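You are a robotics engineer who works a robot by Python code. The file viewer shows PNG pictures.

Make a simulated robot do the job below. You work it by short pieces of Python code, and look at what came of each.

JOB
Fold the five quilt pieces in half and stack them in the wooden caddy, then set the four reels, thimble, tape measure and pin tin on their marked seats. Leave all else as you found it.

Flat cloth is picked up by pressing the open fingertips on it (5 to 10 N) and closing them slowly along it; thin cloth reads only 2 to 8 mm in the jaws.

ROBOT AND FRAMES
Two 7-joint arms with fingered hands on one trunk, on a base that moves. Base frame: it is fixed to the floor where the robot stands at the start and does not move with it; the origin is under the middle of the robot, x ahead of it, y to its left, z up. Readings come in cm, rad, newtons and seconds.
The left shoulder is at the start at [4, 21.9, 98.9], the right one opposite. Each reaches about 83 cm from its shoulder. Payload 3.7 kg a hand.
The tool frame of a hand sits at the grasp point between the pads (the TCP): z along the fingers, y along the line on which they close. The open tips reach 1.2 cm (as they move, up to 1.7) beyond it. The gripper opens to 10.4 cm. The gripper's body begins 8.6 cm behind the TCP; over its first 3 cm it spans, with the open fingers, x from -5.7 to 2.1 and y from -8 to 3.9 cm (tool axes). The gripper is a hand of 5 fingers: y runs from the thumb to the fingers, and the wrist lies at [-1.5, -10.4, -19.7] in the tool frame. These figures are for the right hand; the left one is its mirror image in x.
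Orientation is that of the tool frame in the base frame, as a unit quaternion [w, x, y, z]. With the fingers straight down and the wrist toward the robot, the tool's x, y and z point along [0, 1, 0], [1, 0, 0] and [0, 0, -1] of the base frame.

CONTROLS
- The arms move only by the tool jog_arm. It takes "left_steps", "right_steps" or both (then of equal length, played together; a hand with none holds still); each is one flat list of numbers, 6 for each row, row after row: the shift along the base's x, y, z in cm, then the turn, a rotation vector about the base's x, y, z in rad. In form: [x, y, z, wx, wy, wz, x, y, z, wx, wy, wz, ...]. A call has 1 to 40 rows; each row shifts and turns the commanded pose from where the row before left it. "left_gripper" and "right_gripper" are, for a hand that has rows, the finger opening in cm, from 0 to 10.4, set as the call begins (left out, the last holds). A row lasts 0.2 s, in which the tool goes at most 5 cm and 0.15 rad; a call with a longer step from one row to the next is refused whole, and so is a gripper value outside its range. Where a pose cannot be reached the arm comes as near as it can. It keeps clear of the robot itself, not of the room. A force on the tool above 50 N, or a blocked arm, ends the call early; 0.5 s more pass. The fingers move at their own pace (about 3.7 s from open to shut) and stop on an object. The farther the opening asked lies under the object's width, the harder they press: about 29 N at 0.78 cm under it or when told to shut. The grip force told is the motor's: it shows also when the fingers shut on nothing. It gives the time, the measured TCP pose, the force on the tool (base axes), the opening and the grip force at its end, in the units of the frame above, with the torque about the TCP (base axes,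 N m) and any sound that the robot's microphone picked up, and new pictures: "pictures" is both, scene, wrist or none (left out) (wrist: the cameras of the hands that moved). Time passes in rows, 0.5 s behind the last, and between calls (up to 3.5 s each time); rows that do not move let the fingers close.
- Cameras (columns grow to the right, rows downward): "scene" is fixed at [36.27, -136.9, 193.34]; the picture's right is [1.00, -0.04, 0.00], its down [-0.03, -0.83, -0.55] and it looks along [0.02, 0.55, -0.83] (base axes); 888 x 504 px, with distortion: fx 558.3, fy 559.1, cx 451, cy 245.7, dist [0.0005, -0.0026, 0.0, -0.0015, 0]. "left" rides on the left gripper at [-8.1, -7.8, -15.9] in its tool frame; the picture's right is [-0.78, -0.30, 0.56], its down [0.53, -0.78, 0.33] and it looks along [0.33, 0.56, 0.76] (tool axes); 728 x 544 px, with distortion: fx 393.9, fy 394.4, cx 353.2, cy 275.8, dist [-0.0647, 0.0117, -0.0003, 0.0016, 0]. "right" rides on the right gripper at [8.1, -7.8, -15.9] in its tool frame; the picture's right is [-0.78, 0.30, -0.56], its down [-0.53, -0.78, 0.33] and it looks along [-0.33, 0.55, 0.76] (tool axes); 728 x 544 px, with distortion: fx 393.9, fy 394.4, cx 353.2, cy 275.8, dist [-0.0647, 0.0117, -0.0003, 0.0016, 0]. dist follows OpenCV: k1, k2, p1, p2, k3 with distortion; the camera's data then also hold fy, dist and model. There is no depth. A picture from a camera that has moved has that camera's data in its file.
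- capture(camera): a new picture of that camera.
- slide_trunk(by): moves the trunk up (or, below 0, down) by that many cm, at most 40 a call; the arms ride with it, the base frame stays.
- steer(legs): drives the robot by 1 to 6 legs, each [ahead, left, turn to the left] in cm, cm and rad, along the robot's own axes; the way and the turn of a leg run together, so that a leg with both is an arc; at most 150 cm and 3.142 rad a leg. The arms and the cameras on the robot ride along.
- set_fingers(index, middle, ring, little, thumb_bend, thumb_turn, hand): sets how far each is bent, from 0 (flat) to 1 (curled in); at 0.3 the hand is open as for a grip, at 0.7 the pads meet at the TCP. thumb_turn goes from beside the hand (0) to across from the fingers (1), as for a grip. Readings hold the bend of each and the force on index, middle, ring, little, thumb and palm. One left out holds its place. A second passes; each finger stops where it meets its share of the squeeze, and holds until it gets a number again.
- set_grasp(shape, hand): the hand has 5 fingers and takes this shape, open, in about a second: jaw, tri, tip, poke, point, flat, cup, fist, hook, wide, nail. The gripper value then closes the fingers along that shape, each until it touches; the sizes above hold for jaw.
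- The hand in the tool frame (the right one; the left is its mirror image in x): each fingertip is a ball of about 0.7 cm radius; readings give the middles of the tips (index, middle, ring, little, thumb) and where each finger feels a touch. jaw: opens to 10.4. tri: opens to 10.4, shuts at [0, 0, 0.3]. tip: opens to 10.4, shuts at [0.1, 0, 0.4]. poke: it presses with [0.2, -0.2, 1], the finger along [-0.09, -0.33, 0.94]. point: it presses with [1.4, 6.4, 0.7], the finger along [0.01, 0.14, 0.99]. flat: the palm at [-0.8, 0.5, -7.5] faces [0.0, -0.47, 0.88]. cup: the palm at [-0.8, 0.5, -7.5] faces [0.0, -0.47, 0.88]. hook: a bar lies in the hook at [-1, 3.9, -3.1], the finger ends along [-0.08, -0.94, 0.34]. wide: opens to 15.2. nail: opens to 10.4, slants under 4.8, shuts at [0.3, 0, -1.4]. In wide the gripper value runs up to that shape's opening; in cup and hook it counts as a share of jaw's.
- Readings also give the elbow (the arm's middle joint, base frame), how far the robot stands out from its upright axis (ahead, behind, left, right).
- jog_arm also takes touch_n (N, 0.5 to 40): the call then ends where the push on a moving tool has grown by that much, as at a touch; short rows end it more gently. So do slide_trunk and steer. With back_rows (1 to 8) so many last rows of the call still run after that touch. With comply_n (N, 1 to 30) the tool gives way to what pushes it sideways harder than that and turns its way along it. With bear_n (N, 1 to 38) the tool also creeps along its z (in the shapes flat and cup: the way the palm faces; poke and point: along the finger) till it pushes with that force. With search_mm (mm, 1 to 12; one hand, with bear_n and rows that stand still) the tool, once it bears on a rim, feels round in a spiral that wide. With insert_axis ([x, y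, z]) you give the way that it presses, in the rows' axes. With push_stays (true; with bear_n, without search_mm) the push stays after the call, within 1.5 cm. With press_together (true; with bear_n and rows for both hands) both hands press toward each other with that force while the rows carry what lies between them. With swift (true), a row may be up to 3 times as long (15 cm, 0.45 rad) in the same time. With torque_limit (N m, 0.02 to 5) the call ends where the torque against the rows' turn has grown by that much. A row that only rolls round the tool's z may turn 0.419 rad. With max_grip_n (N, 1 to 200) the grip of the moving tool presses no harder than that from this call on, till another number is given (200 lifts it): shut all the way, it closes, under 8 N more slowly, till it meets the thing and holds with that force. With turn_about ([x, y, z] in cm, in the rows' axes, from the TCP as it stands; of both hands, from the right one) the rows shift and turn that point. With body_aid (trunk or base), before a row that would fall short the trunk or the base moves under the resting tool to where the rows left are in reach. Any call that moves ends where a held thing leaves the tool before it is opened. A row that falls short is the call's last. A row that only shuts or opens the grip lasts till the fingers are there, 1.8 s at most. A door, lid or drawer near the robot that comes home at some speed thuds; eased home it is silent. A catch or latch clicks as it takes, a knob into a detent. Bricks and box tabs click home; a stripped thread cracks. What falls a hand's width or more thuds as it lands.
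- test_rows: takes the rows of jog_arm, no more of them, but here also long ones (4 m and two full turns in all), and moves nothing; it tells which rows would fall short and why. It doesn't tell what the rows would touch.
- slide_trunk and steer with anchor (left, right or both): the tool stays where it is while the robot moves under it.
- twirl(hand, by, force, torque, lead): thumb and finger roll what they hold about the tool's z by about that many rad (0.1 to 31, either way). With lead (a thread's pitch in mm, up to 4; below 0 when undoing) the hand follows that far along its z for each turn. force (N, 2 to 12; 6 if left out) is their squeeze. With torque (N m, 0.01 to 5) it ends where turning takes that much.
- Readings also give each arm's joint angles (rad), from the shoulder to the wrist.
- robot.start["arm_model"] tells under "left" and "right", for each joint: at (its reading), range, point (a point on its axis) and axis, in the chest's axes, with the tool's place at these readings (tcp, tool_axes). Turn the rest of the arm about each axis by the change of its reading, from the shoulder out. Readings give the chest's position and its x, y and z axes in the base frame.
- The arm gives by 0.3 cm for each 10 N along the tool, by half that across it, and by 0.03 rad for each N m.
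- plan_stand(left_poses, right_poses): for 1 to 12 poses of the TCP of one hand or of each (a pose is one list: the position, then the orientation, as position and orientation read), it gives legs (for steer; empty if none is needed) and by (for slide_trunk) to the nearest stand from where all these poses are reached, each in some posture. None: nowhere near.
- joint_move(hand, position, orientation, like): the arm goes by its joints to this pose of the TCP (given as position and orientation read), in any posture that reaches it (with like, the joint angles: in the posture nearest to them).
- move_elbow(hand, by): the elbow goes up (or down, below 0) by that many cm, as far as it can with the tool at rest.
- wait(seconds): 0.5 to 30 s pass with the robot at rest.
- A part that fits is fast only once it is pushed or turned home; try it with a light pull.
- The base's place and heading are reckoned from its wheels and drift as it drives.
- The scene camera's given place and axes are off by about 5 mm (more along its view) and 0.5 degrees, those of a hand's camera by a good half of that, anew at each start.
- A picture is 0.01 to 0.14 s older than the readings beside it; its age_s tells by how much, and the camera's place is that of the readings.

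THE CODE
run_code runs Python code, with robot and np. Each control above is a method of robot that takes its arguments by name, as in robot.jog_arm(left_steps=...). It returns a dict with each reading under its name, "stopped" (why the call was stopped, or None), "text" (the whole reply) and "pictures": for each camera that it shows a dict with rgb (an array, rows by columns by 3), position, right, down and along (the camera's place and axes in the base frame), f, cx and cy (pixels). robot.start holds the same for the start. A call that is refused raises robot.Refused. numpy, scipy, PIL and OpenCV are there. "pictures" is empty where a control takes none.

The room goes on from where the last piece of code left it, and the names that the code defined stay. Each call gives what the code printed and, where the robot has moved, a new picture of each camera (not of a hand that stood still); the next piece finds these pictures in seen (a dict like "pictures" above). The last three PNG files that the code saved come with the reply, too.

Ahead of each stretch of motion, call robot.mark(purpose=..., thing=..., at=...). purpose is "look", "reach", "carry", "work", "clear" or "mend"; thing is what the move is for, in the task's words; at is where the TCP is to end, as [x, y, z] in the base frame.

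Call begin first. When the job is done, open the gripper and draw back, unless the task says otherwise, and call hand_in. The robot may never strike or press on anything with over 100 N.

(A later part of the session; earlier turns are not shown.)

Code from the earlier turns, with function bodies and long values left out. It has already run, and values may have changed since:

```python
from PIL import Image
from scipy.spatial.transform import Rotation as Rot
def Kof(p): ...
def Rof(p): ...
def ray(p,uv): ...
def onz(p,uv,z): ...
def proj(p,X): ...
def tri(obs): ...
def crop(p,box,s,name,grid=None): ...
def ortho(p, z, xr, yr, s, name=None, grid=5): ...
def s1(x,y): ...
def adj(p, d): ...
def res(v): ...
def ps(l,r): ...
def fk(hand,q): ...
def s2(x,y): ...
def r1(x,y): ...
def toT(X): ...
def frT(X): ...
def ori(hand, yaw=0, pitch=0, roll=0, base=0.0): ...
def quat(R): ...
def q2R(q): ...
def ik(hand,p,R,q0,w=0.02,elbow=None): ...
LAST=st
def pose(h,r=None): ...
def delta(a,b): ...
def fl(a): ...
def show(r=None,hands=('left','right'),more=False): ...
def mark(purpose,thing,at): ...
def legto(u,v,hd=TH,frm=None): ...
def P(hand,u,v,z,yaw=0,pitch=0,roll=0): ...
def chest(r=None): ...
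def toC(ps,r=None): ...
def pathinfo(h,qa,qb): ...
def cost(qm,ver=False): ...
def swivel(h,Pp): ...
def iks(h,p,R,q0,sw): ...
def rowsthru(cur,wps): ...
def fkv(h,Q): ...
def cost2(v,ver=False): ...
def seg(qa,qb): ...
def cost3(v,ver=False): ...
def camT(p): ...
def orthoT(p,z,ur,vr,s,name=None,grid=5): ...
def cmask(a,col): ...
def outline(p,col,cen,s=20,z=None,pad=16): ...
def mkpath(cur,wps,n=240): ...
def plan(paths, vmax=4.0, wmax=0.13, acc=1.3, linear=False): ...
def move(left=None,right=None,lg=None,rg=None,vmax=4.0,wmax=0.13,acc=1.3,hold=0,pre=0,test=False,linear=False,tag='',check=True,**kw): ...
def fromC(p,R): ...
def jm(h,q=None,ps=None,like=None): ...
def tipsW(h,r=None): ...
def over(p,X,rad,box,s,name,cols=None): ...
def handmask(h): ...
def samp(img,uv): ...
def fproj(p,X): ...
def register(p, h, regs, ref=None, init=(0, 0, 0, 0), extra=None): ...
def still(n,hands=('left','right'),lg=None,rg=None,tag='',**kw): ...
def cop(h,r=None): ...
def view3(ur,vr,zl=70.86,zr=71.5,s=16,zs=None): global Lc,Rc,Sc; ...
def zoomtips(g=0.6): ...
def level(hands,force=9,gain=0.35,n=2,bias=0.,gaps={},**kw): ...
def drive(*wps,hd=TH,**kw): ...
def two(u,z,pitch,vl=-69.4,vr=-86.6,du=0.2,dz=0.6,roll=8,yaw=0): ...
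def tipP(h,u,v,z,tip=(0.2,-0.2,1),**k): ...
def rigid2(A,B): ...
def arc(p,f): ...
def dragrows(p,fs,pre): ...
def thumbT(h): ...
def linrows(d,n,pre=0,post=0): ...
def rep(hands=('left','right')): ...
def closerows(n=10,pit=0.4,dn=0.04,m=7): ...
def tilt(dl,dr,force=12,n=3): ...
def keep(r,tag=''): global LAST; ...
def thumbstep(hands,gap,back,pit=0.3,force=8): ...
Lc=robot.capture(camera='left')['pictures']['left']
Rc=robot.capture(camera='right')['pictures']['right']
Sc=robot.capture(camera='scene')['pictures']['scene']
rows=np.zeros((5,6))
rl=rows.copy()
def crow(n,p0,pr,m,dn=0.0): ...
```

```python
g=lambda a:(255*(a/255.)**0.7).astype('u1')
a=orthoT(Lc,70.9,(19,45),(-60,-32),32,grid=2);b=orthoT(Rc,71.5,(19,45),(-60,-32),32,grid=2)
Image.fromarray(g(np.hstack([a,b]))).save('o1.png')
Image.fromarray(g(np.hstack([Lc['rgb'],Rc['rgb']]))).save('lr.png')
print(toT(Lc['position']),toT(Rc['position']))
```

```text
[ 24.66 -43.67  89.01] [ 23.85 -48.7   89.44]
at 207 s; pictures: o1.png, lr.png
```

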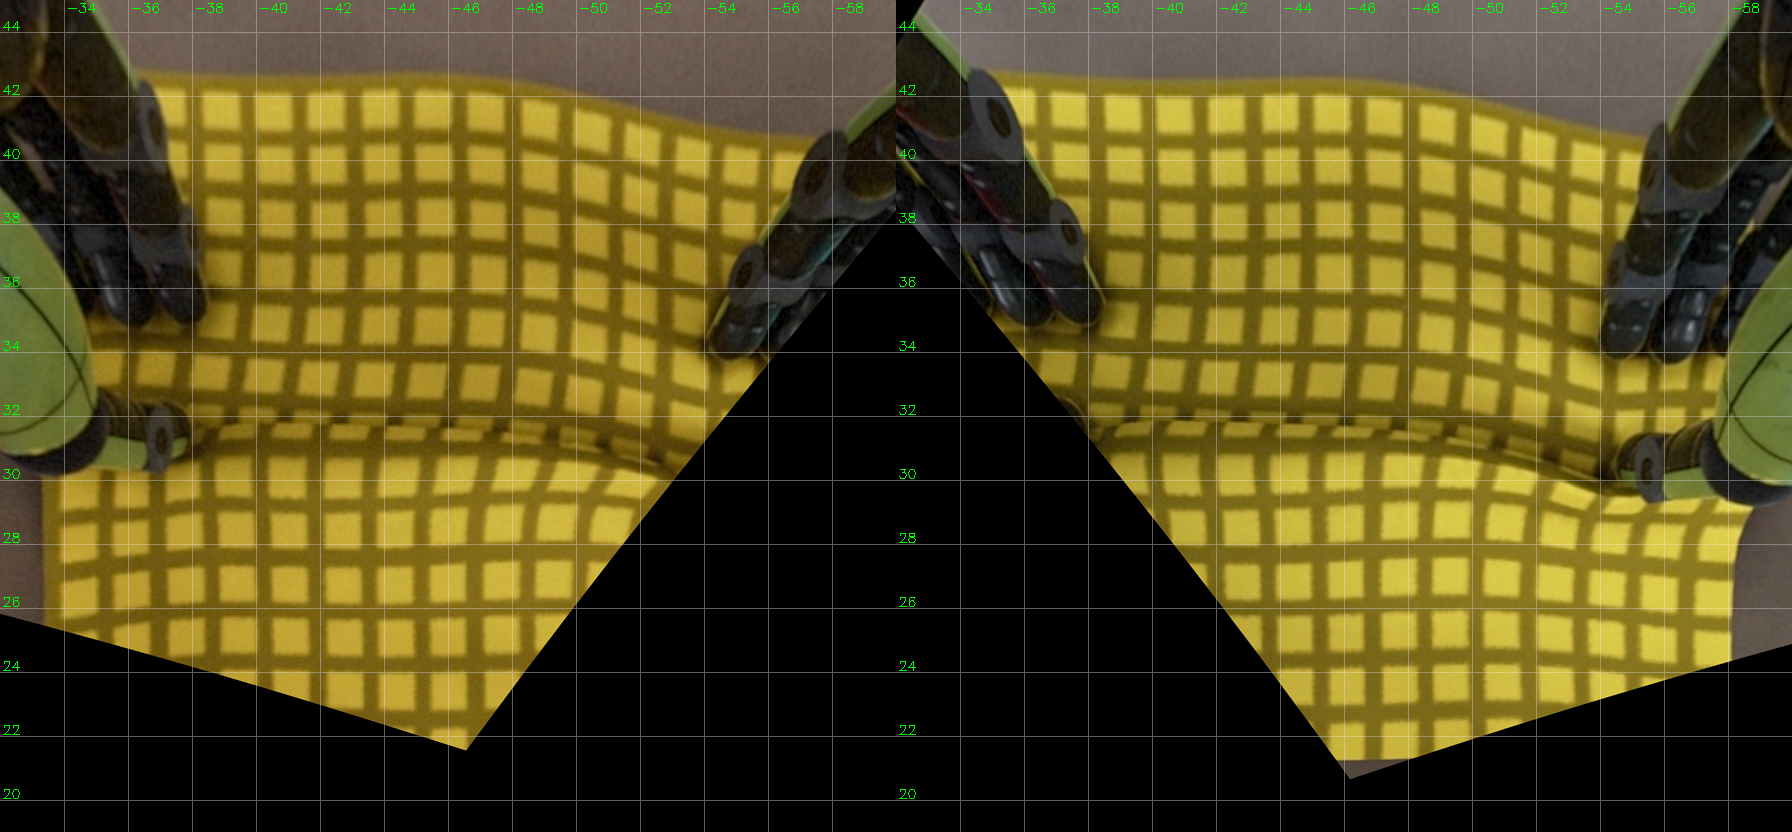

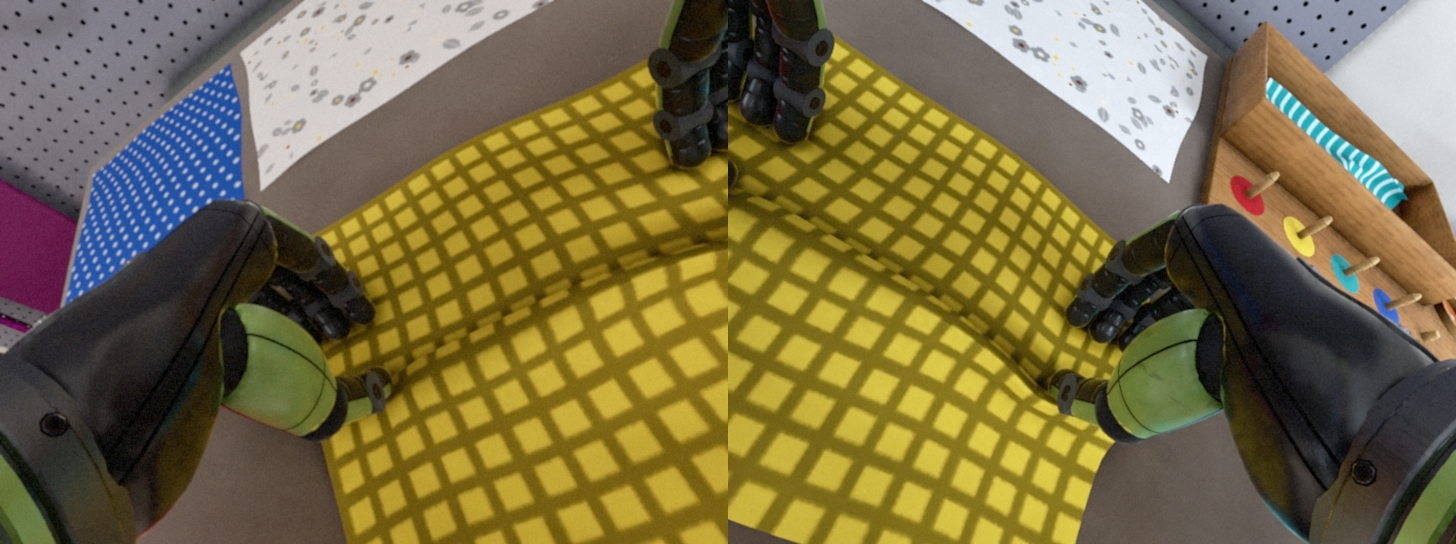

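```python
mark('mend','yellow quilt piece',frT([37,-46.1,72.6]))
def dragrows(h,du,pit,n=6):
    p,R=pose(h);tip=np.array(LAST[h+'_fingertips'][1]);c=p+R@tip
    R2=Rot.from_rotvec(frT([0,-np.radians(pit),0])).as_matrix()@R;p2=c-R2@tip
    d=np.array(delta((p,R),(p2,R2)));rows=np.zeros((n+3,6));rows[:2]=d/2;rows[:2,2]-=0.05
    w=np.array([.6,1,1.2,1.2,1,.6]);w/=w.sum();rows[2:2+n,:3]=np.outer(w,frT([du,0,0]));return fl(rows)
r=keep(robot.jog_arm(left_steps=dragrows('left',3.9,-11),right_steps=dragrows('right',5.3,-8),bear_n=5));rep()
view3((15,50),(-66,-28))
```

```text
left T [ 36.68 -37.58  72.48] gap 2.26 grip 0.0 pitch -9.1 F [-3.8, 0.5, 9.0] cop [1.25 0.96] idx [-0.61  1.81  0.47] mid [1.06 1.66 0.31] th [ 0.1  -1.88  0.27] ff [0.8, 0.6, 0.0, 0.0, 0.0, 0.0]
right T [ 37.01 -54.58  72.87] gap 2.3 grip 0.0 pitch -6.6 F [-3.1, 0.3, 7.9] cop [ 1.07 -2.28] idx [0.57 1.89 0.34] mid [-1.13  1.65  0.26] th [-0.03 -1.86  0.29] ff [0.1, 0.0, 0.0, 0.0, 0.1, 0.0]
at 210 s; pictures: scene, right, left, o1.png
```

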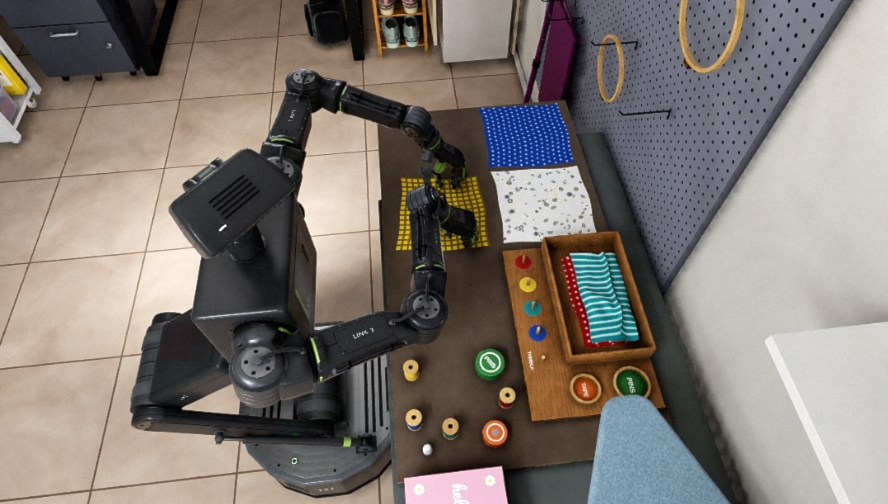

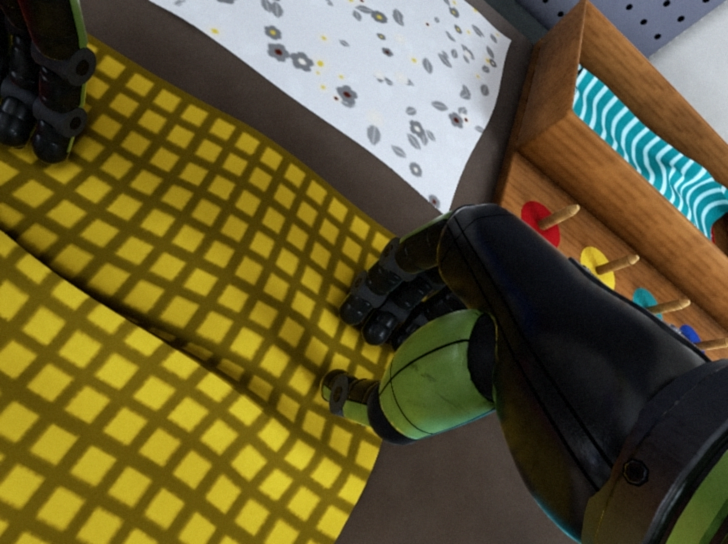

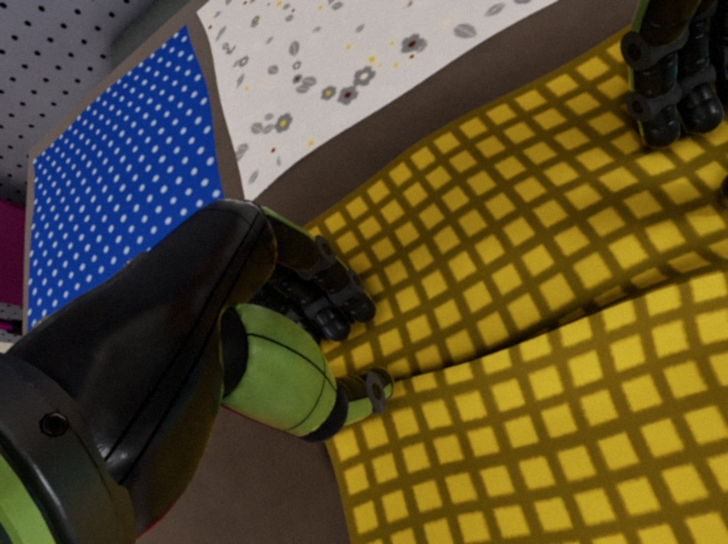

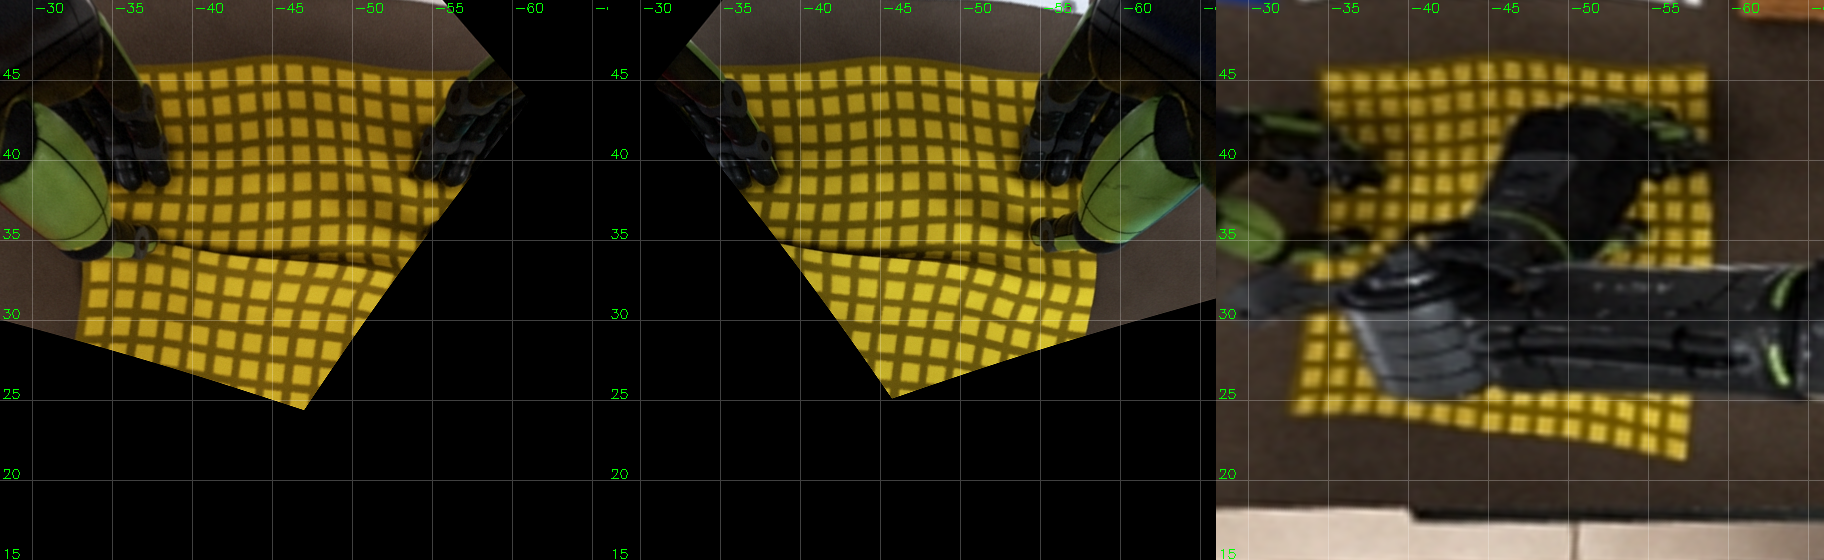

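```python
mark('mend','yellow quilt piece',frT([34.5,-46.1,72.5]))
r=move([P('left',36.3,-37.5,74.0,roll=6,pitch=-5),P('left',35.2,-37.5,73.9,roll=6,pitch=0.9),P('left',35.15,-37.5,72.6,roll=6,pitch=0.9)],
       [P('right',36.2,-54.7,74.3,roll=6,pitch=-4),P('right',33.9,-54.7,74.3,roll=6,pitch=0.7),P('right',33.75,-54.7,73.05,roll=6,pitch=0.7)],lg=4.8,rg=4.8,vmax=1.3,acc=0.8,max_grip_n=12)
r=still(4,bear_n=10);rep()
view3((15,50),(-66,-28));zoomtips()
```

```text
left T [ 35.31 -37.56  72.3 ] gap 4.84 grip 0.0 pitch 1.1 F [0.2, 1.0, 10.9] cop [-0.05  0.9 ] idx [-0.69  3.11  0.37] mid [1.19 3.09 0.4 ] th [ 0.06 -3.24  0.34] ff [0.0, 1.4, 0.1, 0.0, 0.0, 0.0]
right T [ 33.98 -54.76  72.73] gap 4.88 grip 0.0 pitch 0.6 F [1.2, 0.0, 9.6] cop [-0.34 -1.23] idx [0.63 3.23 0.44] mid [-1.06  3.16  0.37] th [-0.1  -3.18  0.3 ] ff [0.0, 0.1, 0.0, 0.0, 0.1, 0.0]
at 212 s; pictures: scene, right, left, o1.png, t.png
```

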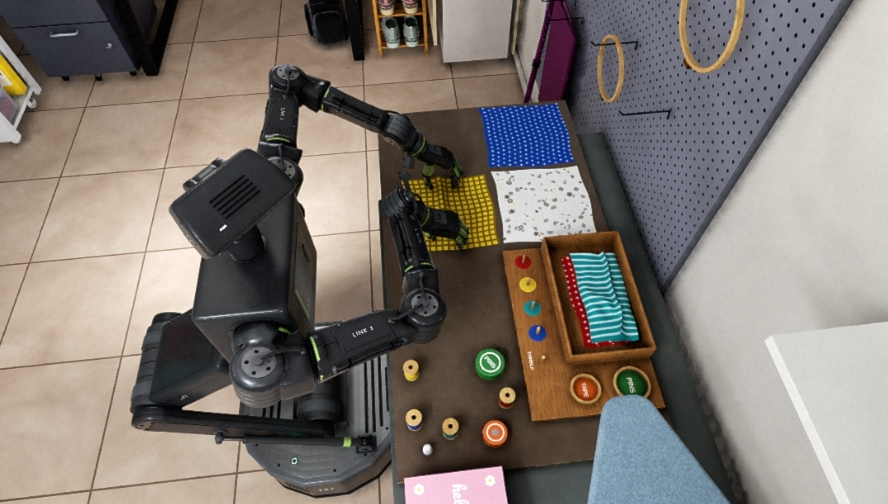

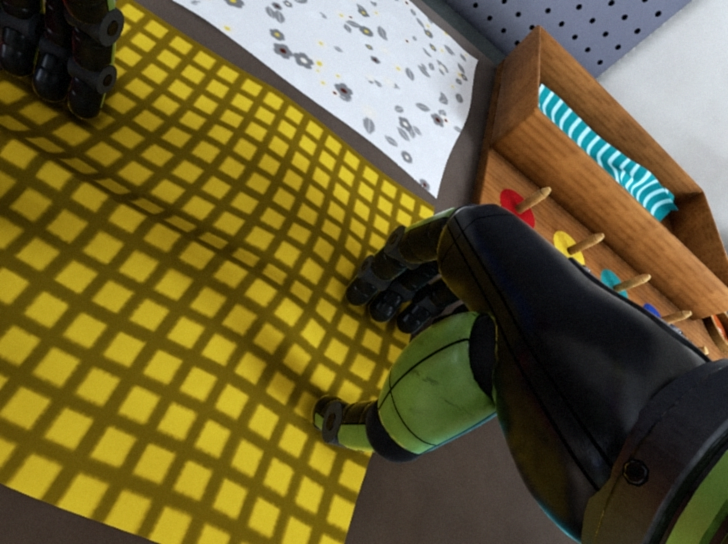

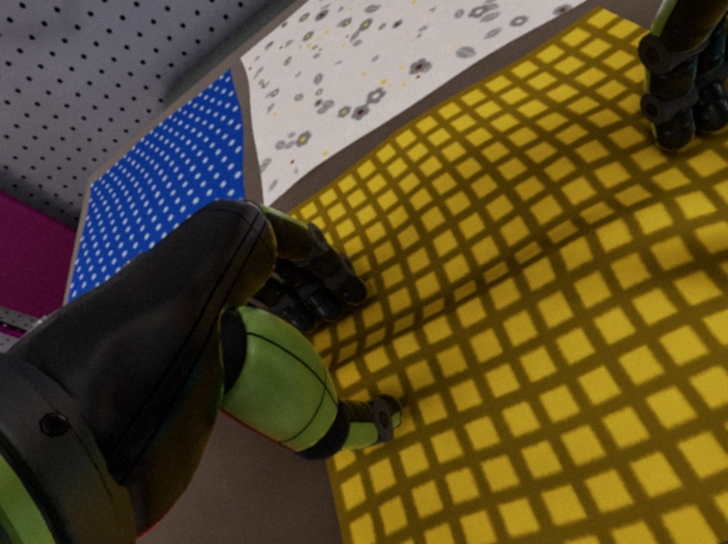

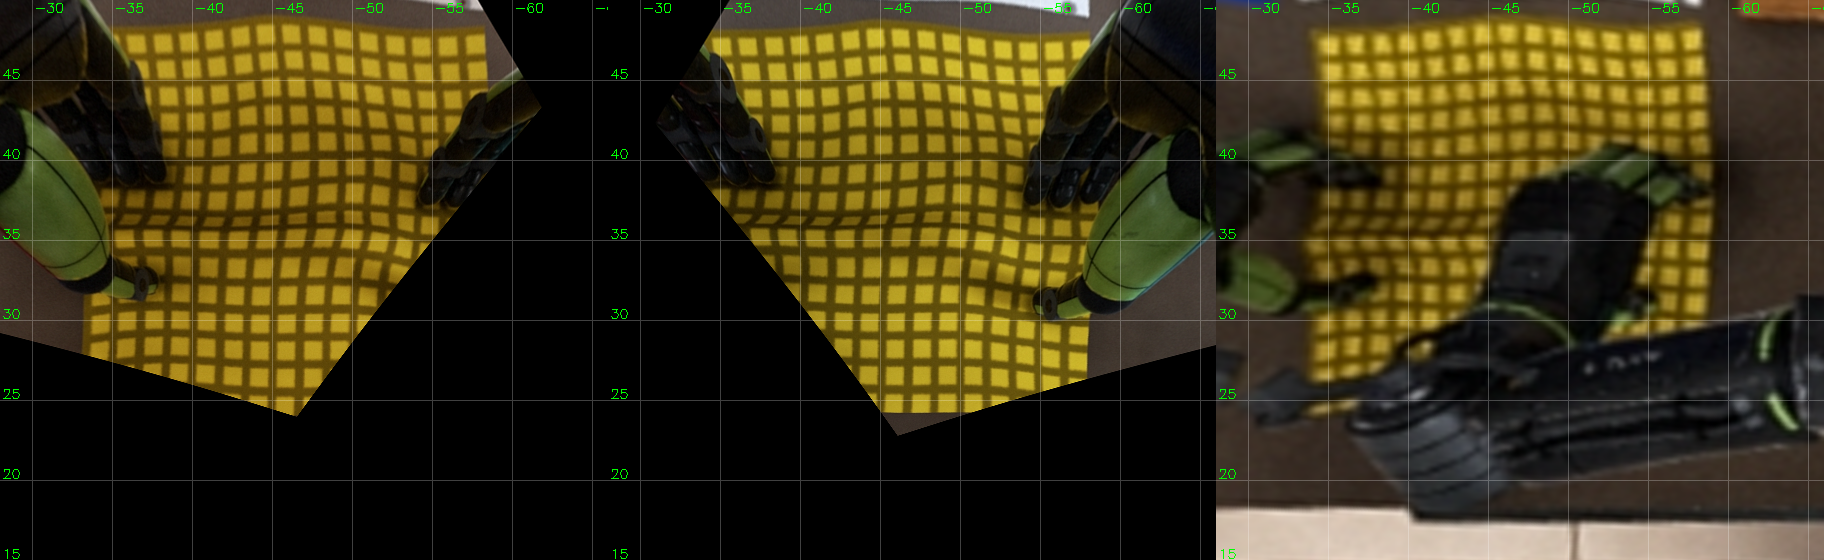

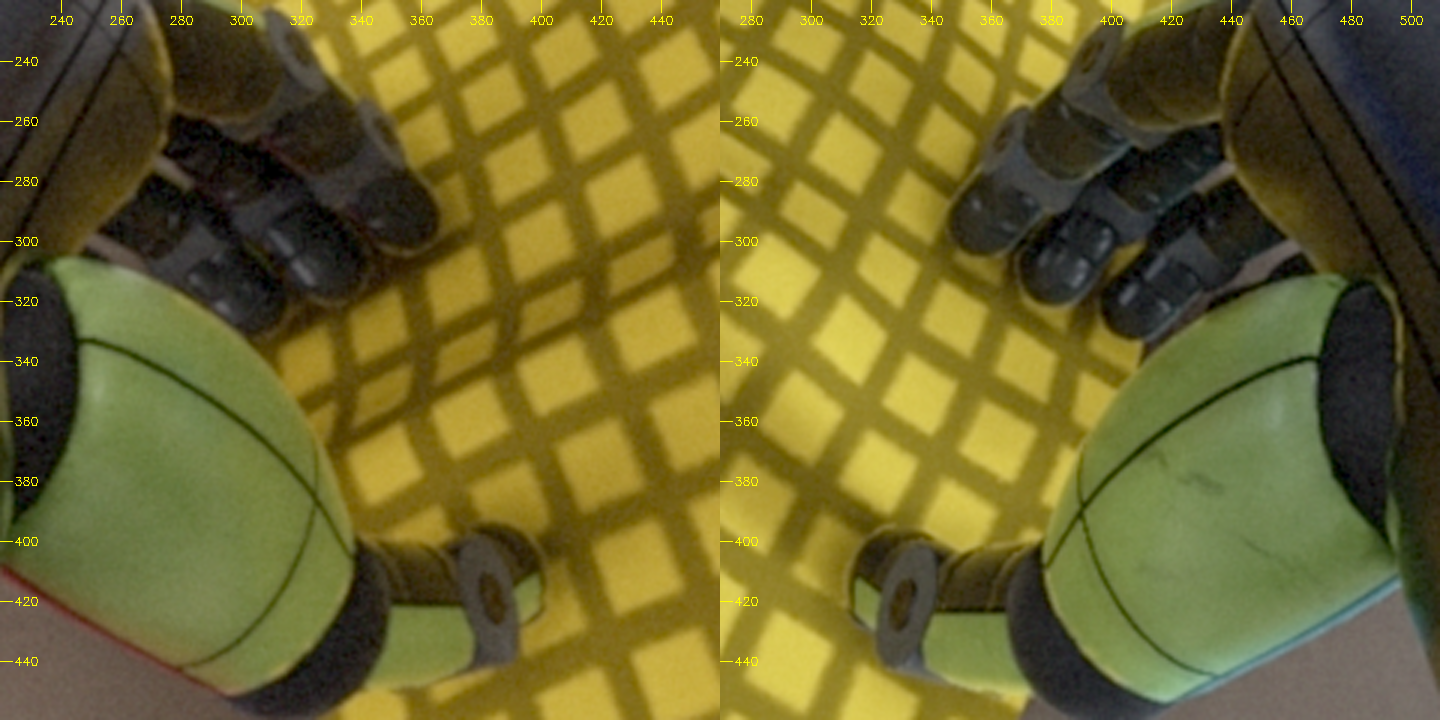

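```python
mark('mend','yellow quilt piece',frT([36.1,-46.1,72.5]))
def hop(du,up=0.9,dv=0.):
    rows=np.zeros((6,6));rows[0,2]=up*0.7;rows[1,2]=up*0.3;rows[2,:3]=frT([du/2,dv/2,0]);rows[3,:3]=frT([du/2,dv/2,0]);rows[4,2]=-up*0.5;rows[5,2]=-up*0.3;return fl(rows)
r=keep(robot.jog_arm(left_steps=hop(0.85),right_steps=hop(2.0)))
r=still(4,bear_n=10);rep()
view3((15,52),(-66,-28));zoomtips()
```

```text
left T [ 36.18 -37.64  72.29] gap 4.84 grip 0.1 pitch 0.8 F [0.2, 0.0, 10.7] cop [-2.32  0.64] idx [-0.69  3.11  0.37] mid [1.19 3.09 0.4 ] th [-0.01 -3.18  0.32] ff [0.1, 2.1, 0.0, 0.0, 0.1, 0.0]
right T [ 36.   -54.78  72.76] gap 4.76 grip 0.0 pitch 0.3 F [1.8, 0.1, 9.6] cop [-1.38 -1.58] idx [0.63 3.23 0.44] mid [-1.06  3.16  0.37] th [-0.02 -3.08  0.31] ff [0.0, 0.0, 0.1, 0.1, 0.0, 0.0]
at 215 s; pictures: scene, right, left, o1.png, t.png
```

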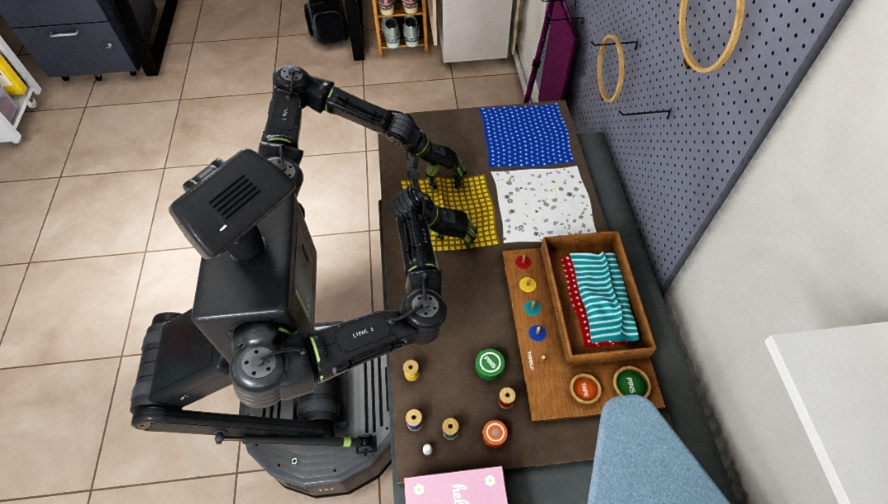

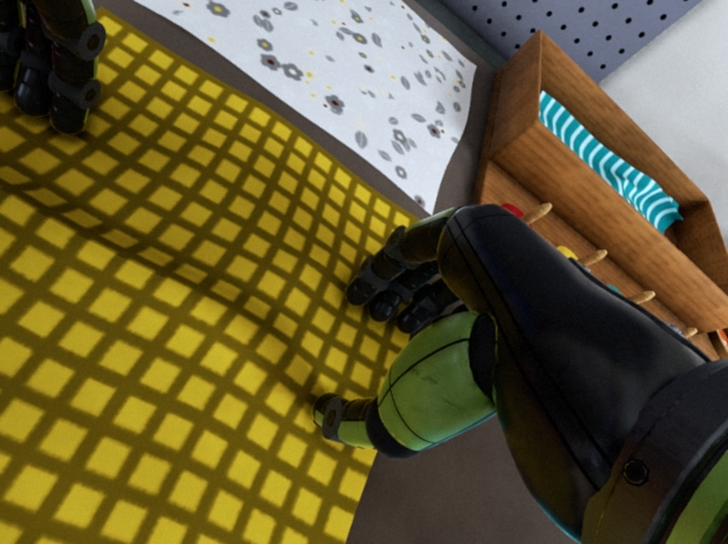

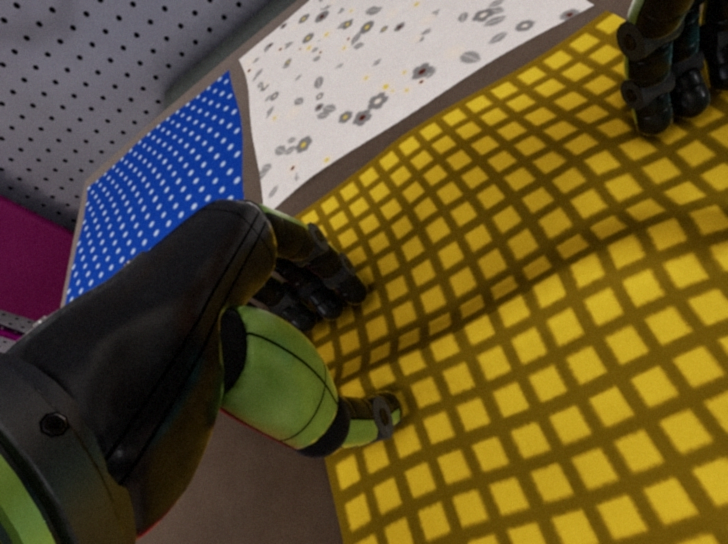

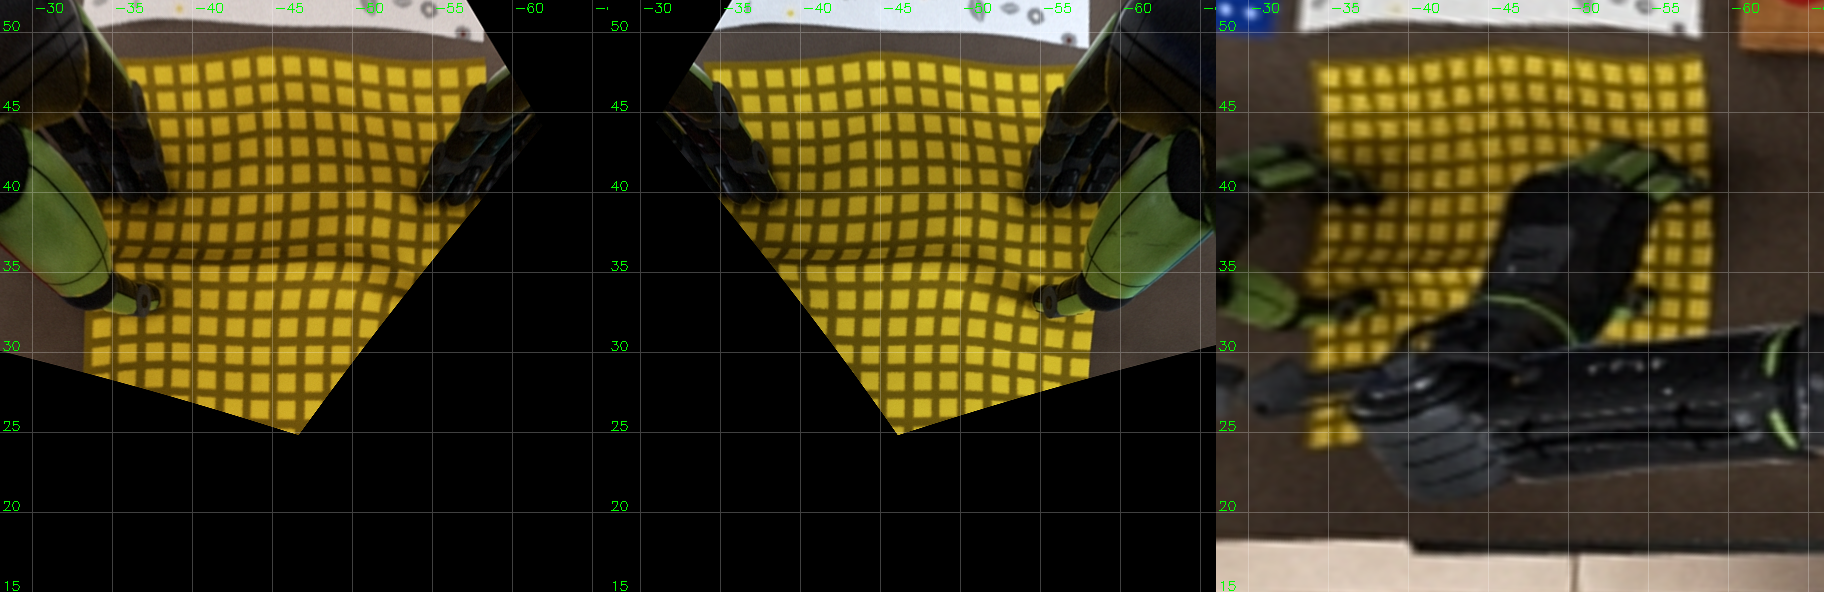

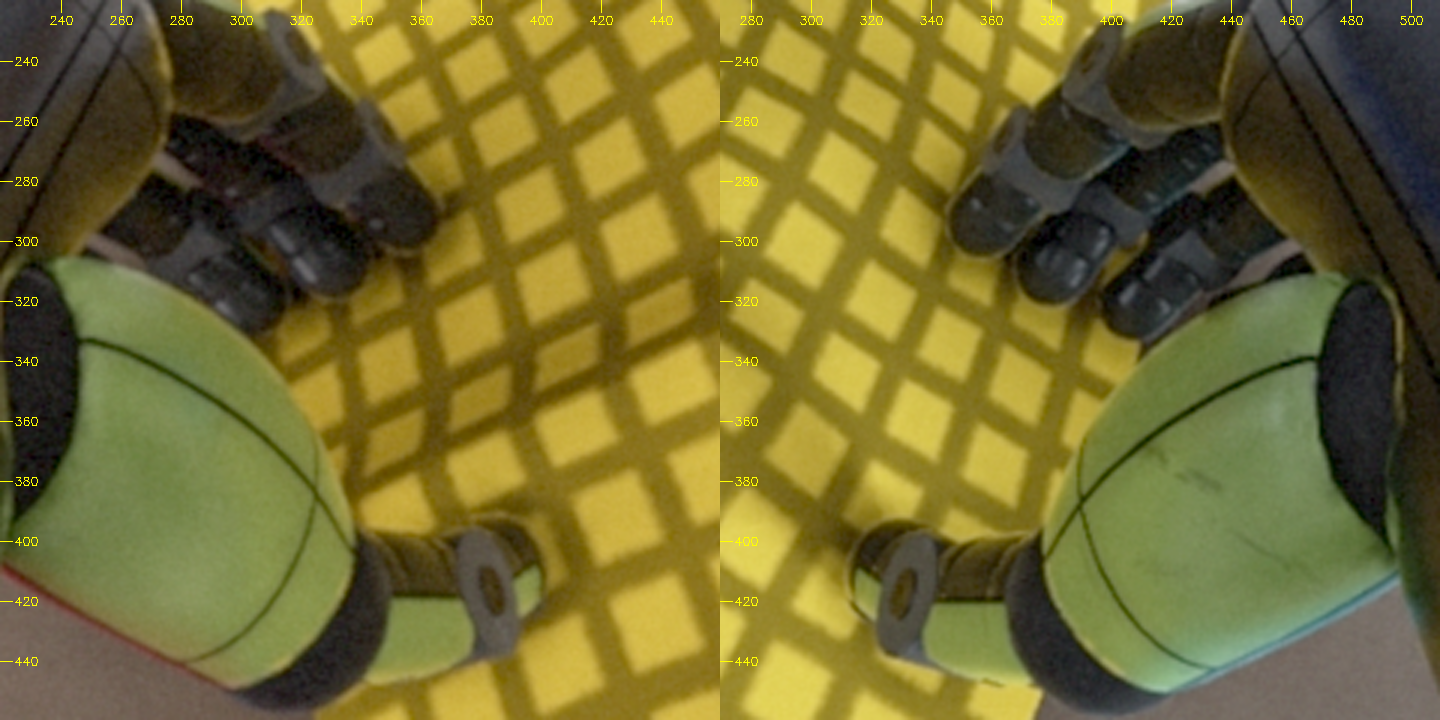

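```python
mark('work','yellow quilt piece',frT([36.1,-46.1,72.5]))
r=keep(robot.set_fingers(thumb_bend=0.66,hand='right'));rep(['right'])
r=keep(robot.set_fingers(thumb_bend=0.66,hand='left'));rep()
view3((18,52),(-66,-28));zoomtips()
```

```text
right T [ 35.75 -54.72  72.84] gap 3.74 grip 0.1 pitch 0.1 F [-2.5, -1.6, 11.8] cop [-1.74 -0.56] idx [0.63 3.23 0.44] mid [-1.07  3.25  0.46] th [ 0.07 -2.01  0.45] ff [0.0, 0.0, 0.1, 0.0, 0.0, 0.0]
left T [ 35.95 -37.65  72.42] gap 3.78 grip 0.7 pitch 0.5 F [-5.5, 0.1, 14.3] cop [-2.19  0.15] idx [-0.69  3.11  0.37] mid [1.2  3.32 0.55] th [-0.08 -2.05  0.54] ff [0.0, 0.9, 0.1, 0.0, 0.0, 0.0]
right T [ 35.79 -54.73  72.8 ] gap 3.35 grip 0.0 pitch 0.6 F [-1.6, -0.4, 9.5] cop [-0.86 -1.58] idx [0.63 3.23 0.44] mid [-1.15  3.22  0.36] th [ 0.11 -1.68  0.4 ] ff [0.0, 0.0, 0.1, 0.0, 0.0, 0.1]
at 218 s; pictures: scene, right, left, o1.png, t.png
```

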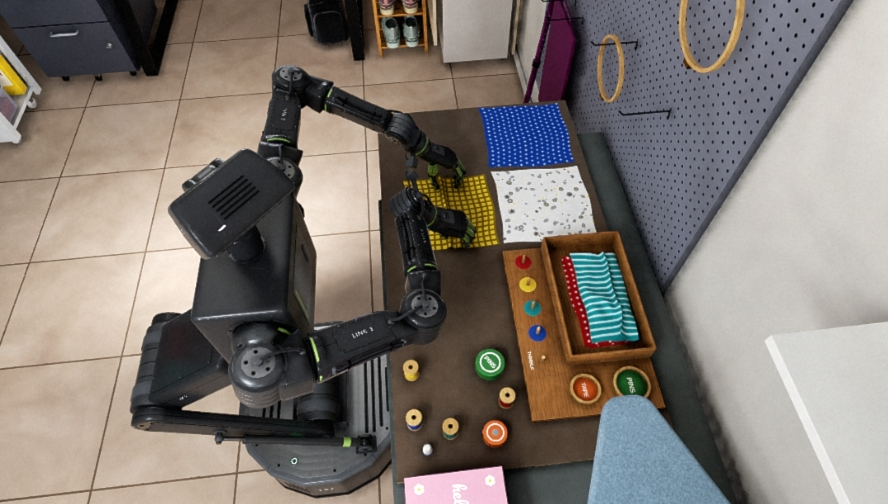

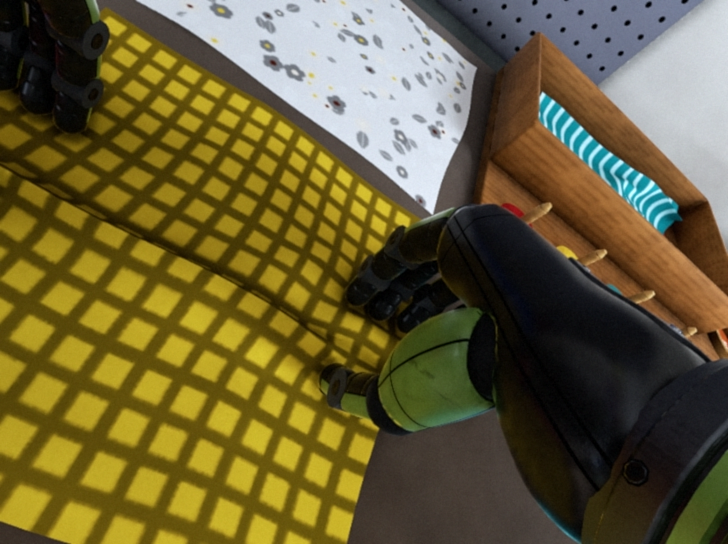

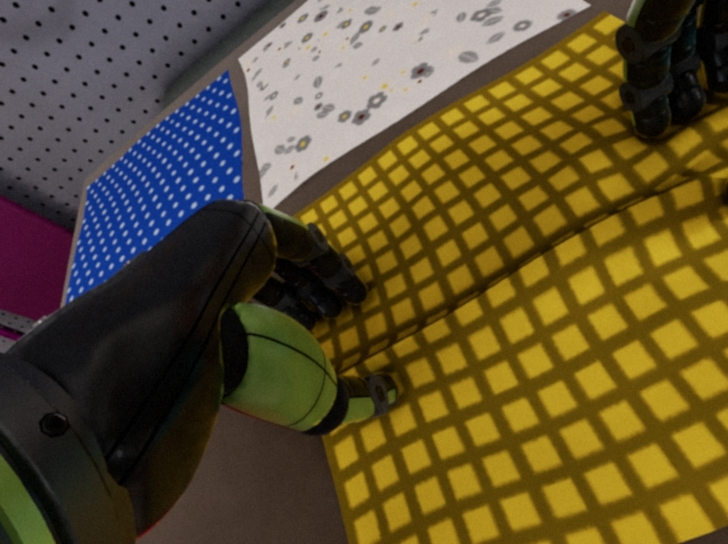

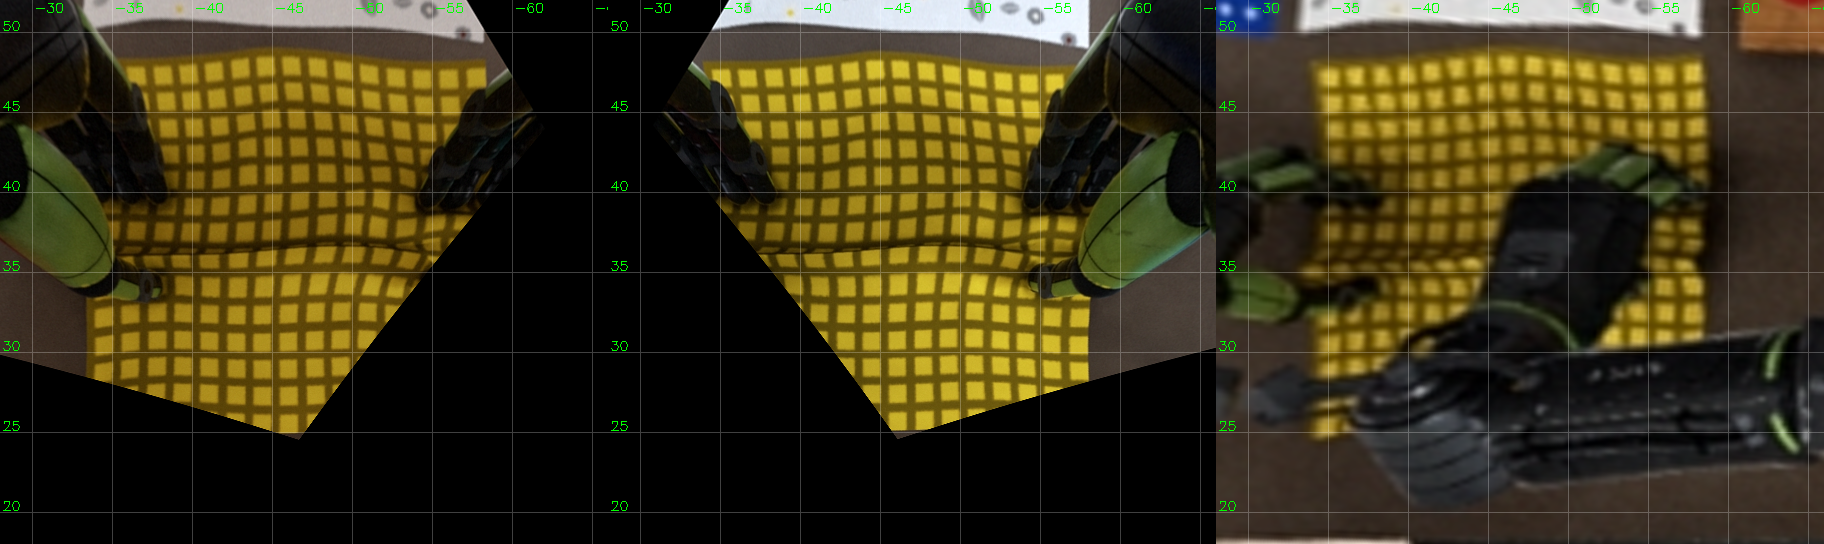

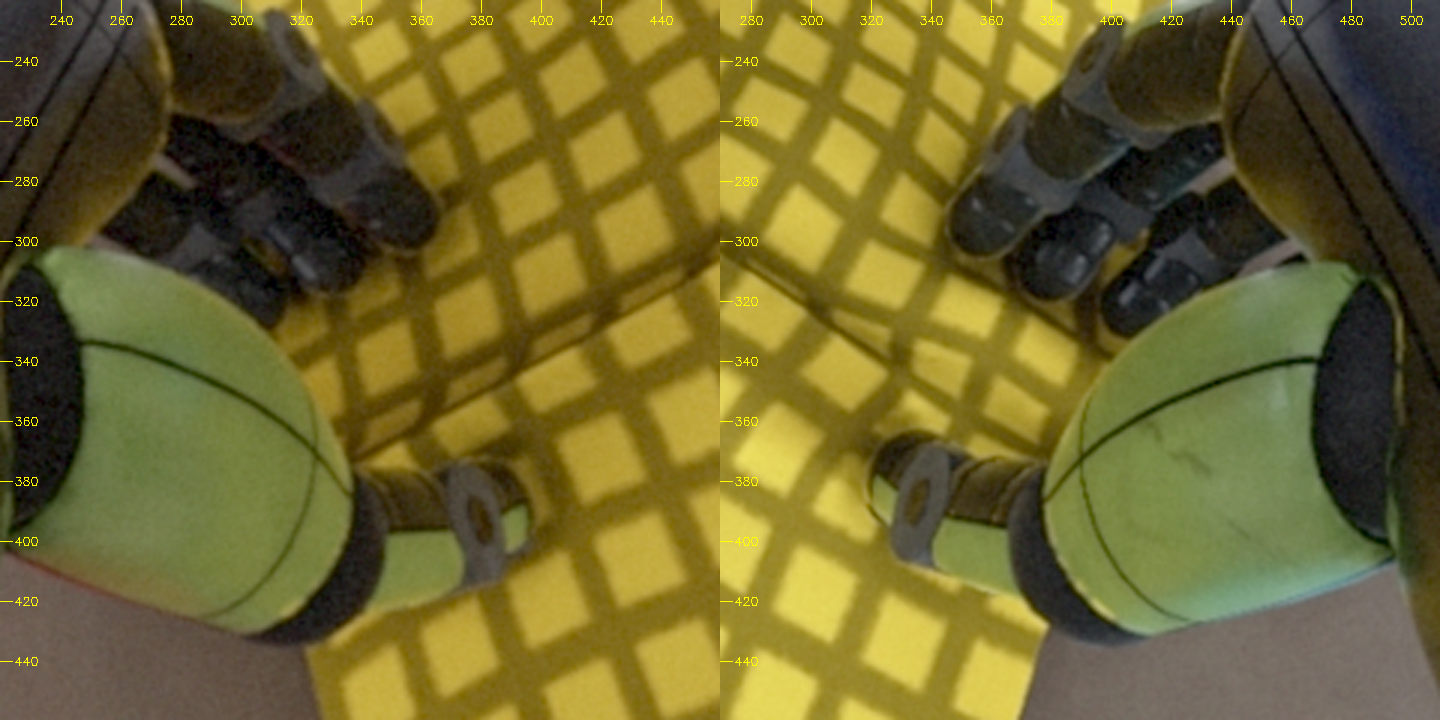

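```python
b=0.61
r=keep(robot.set_fingers(index=b,middle=b,ring=b,little=b,hand='right'));rep(['right'])
r=keep(robot.set_fingers(index=b,middle=b,ring=b,little=b,hand='left'));rep()
view3((18,52),(-66,-28));zoomtips()
```

```text
right T [ 36.09 -54.66  72.85] gap 1.83 grip 0.9 pitch 1.3 F [3.5, 3.1, 9.2] cop [ 2.12 -2.08] idx [0.6  1.91 0.39] mid [-1.22  2.87  0.45] th [ 0.28 -1.42  0.3 ] ff [0.0, 0.8, 0.0, 0.1, 0.0, 0.0]
left T [ 35.98 -37.64  72.43] gap 2.57 grip 0.1 pitch 0.3 F [-5.3, 0.0, 14.2] cop [-2.59 -0.03] idx [-0.6   1.86  0.39] mid [1.22 2.4  0.5 ] th [-0.08 -2.15  0.5 ] ff [0.1, 0.3, 0.0, 0.0, 0.0, 0.1]
right T [ 36.06 -54.66  72.85] gap 1.79 grip 0.0 pitch 1.4 F [3.3, 3.4, 9.4] cop [ 1.87 -2.17] idx [0.6  1.91 0.39] mid [-1.29  2.76  0.4 ] th [ 0.28 -1.42  0.3 ] ff [0.0, 0.3, 0.0, 0.0, 0.1, 0.0]
at 220 s; pictures: scene, right, left, o1.png, t.png
```

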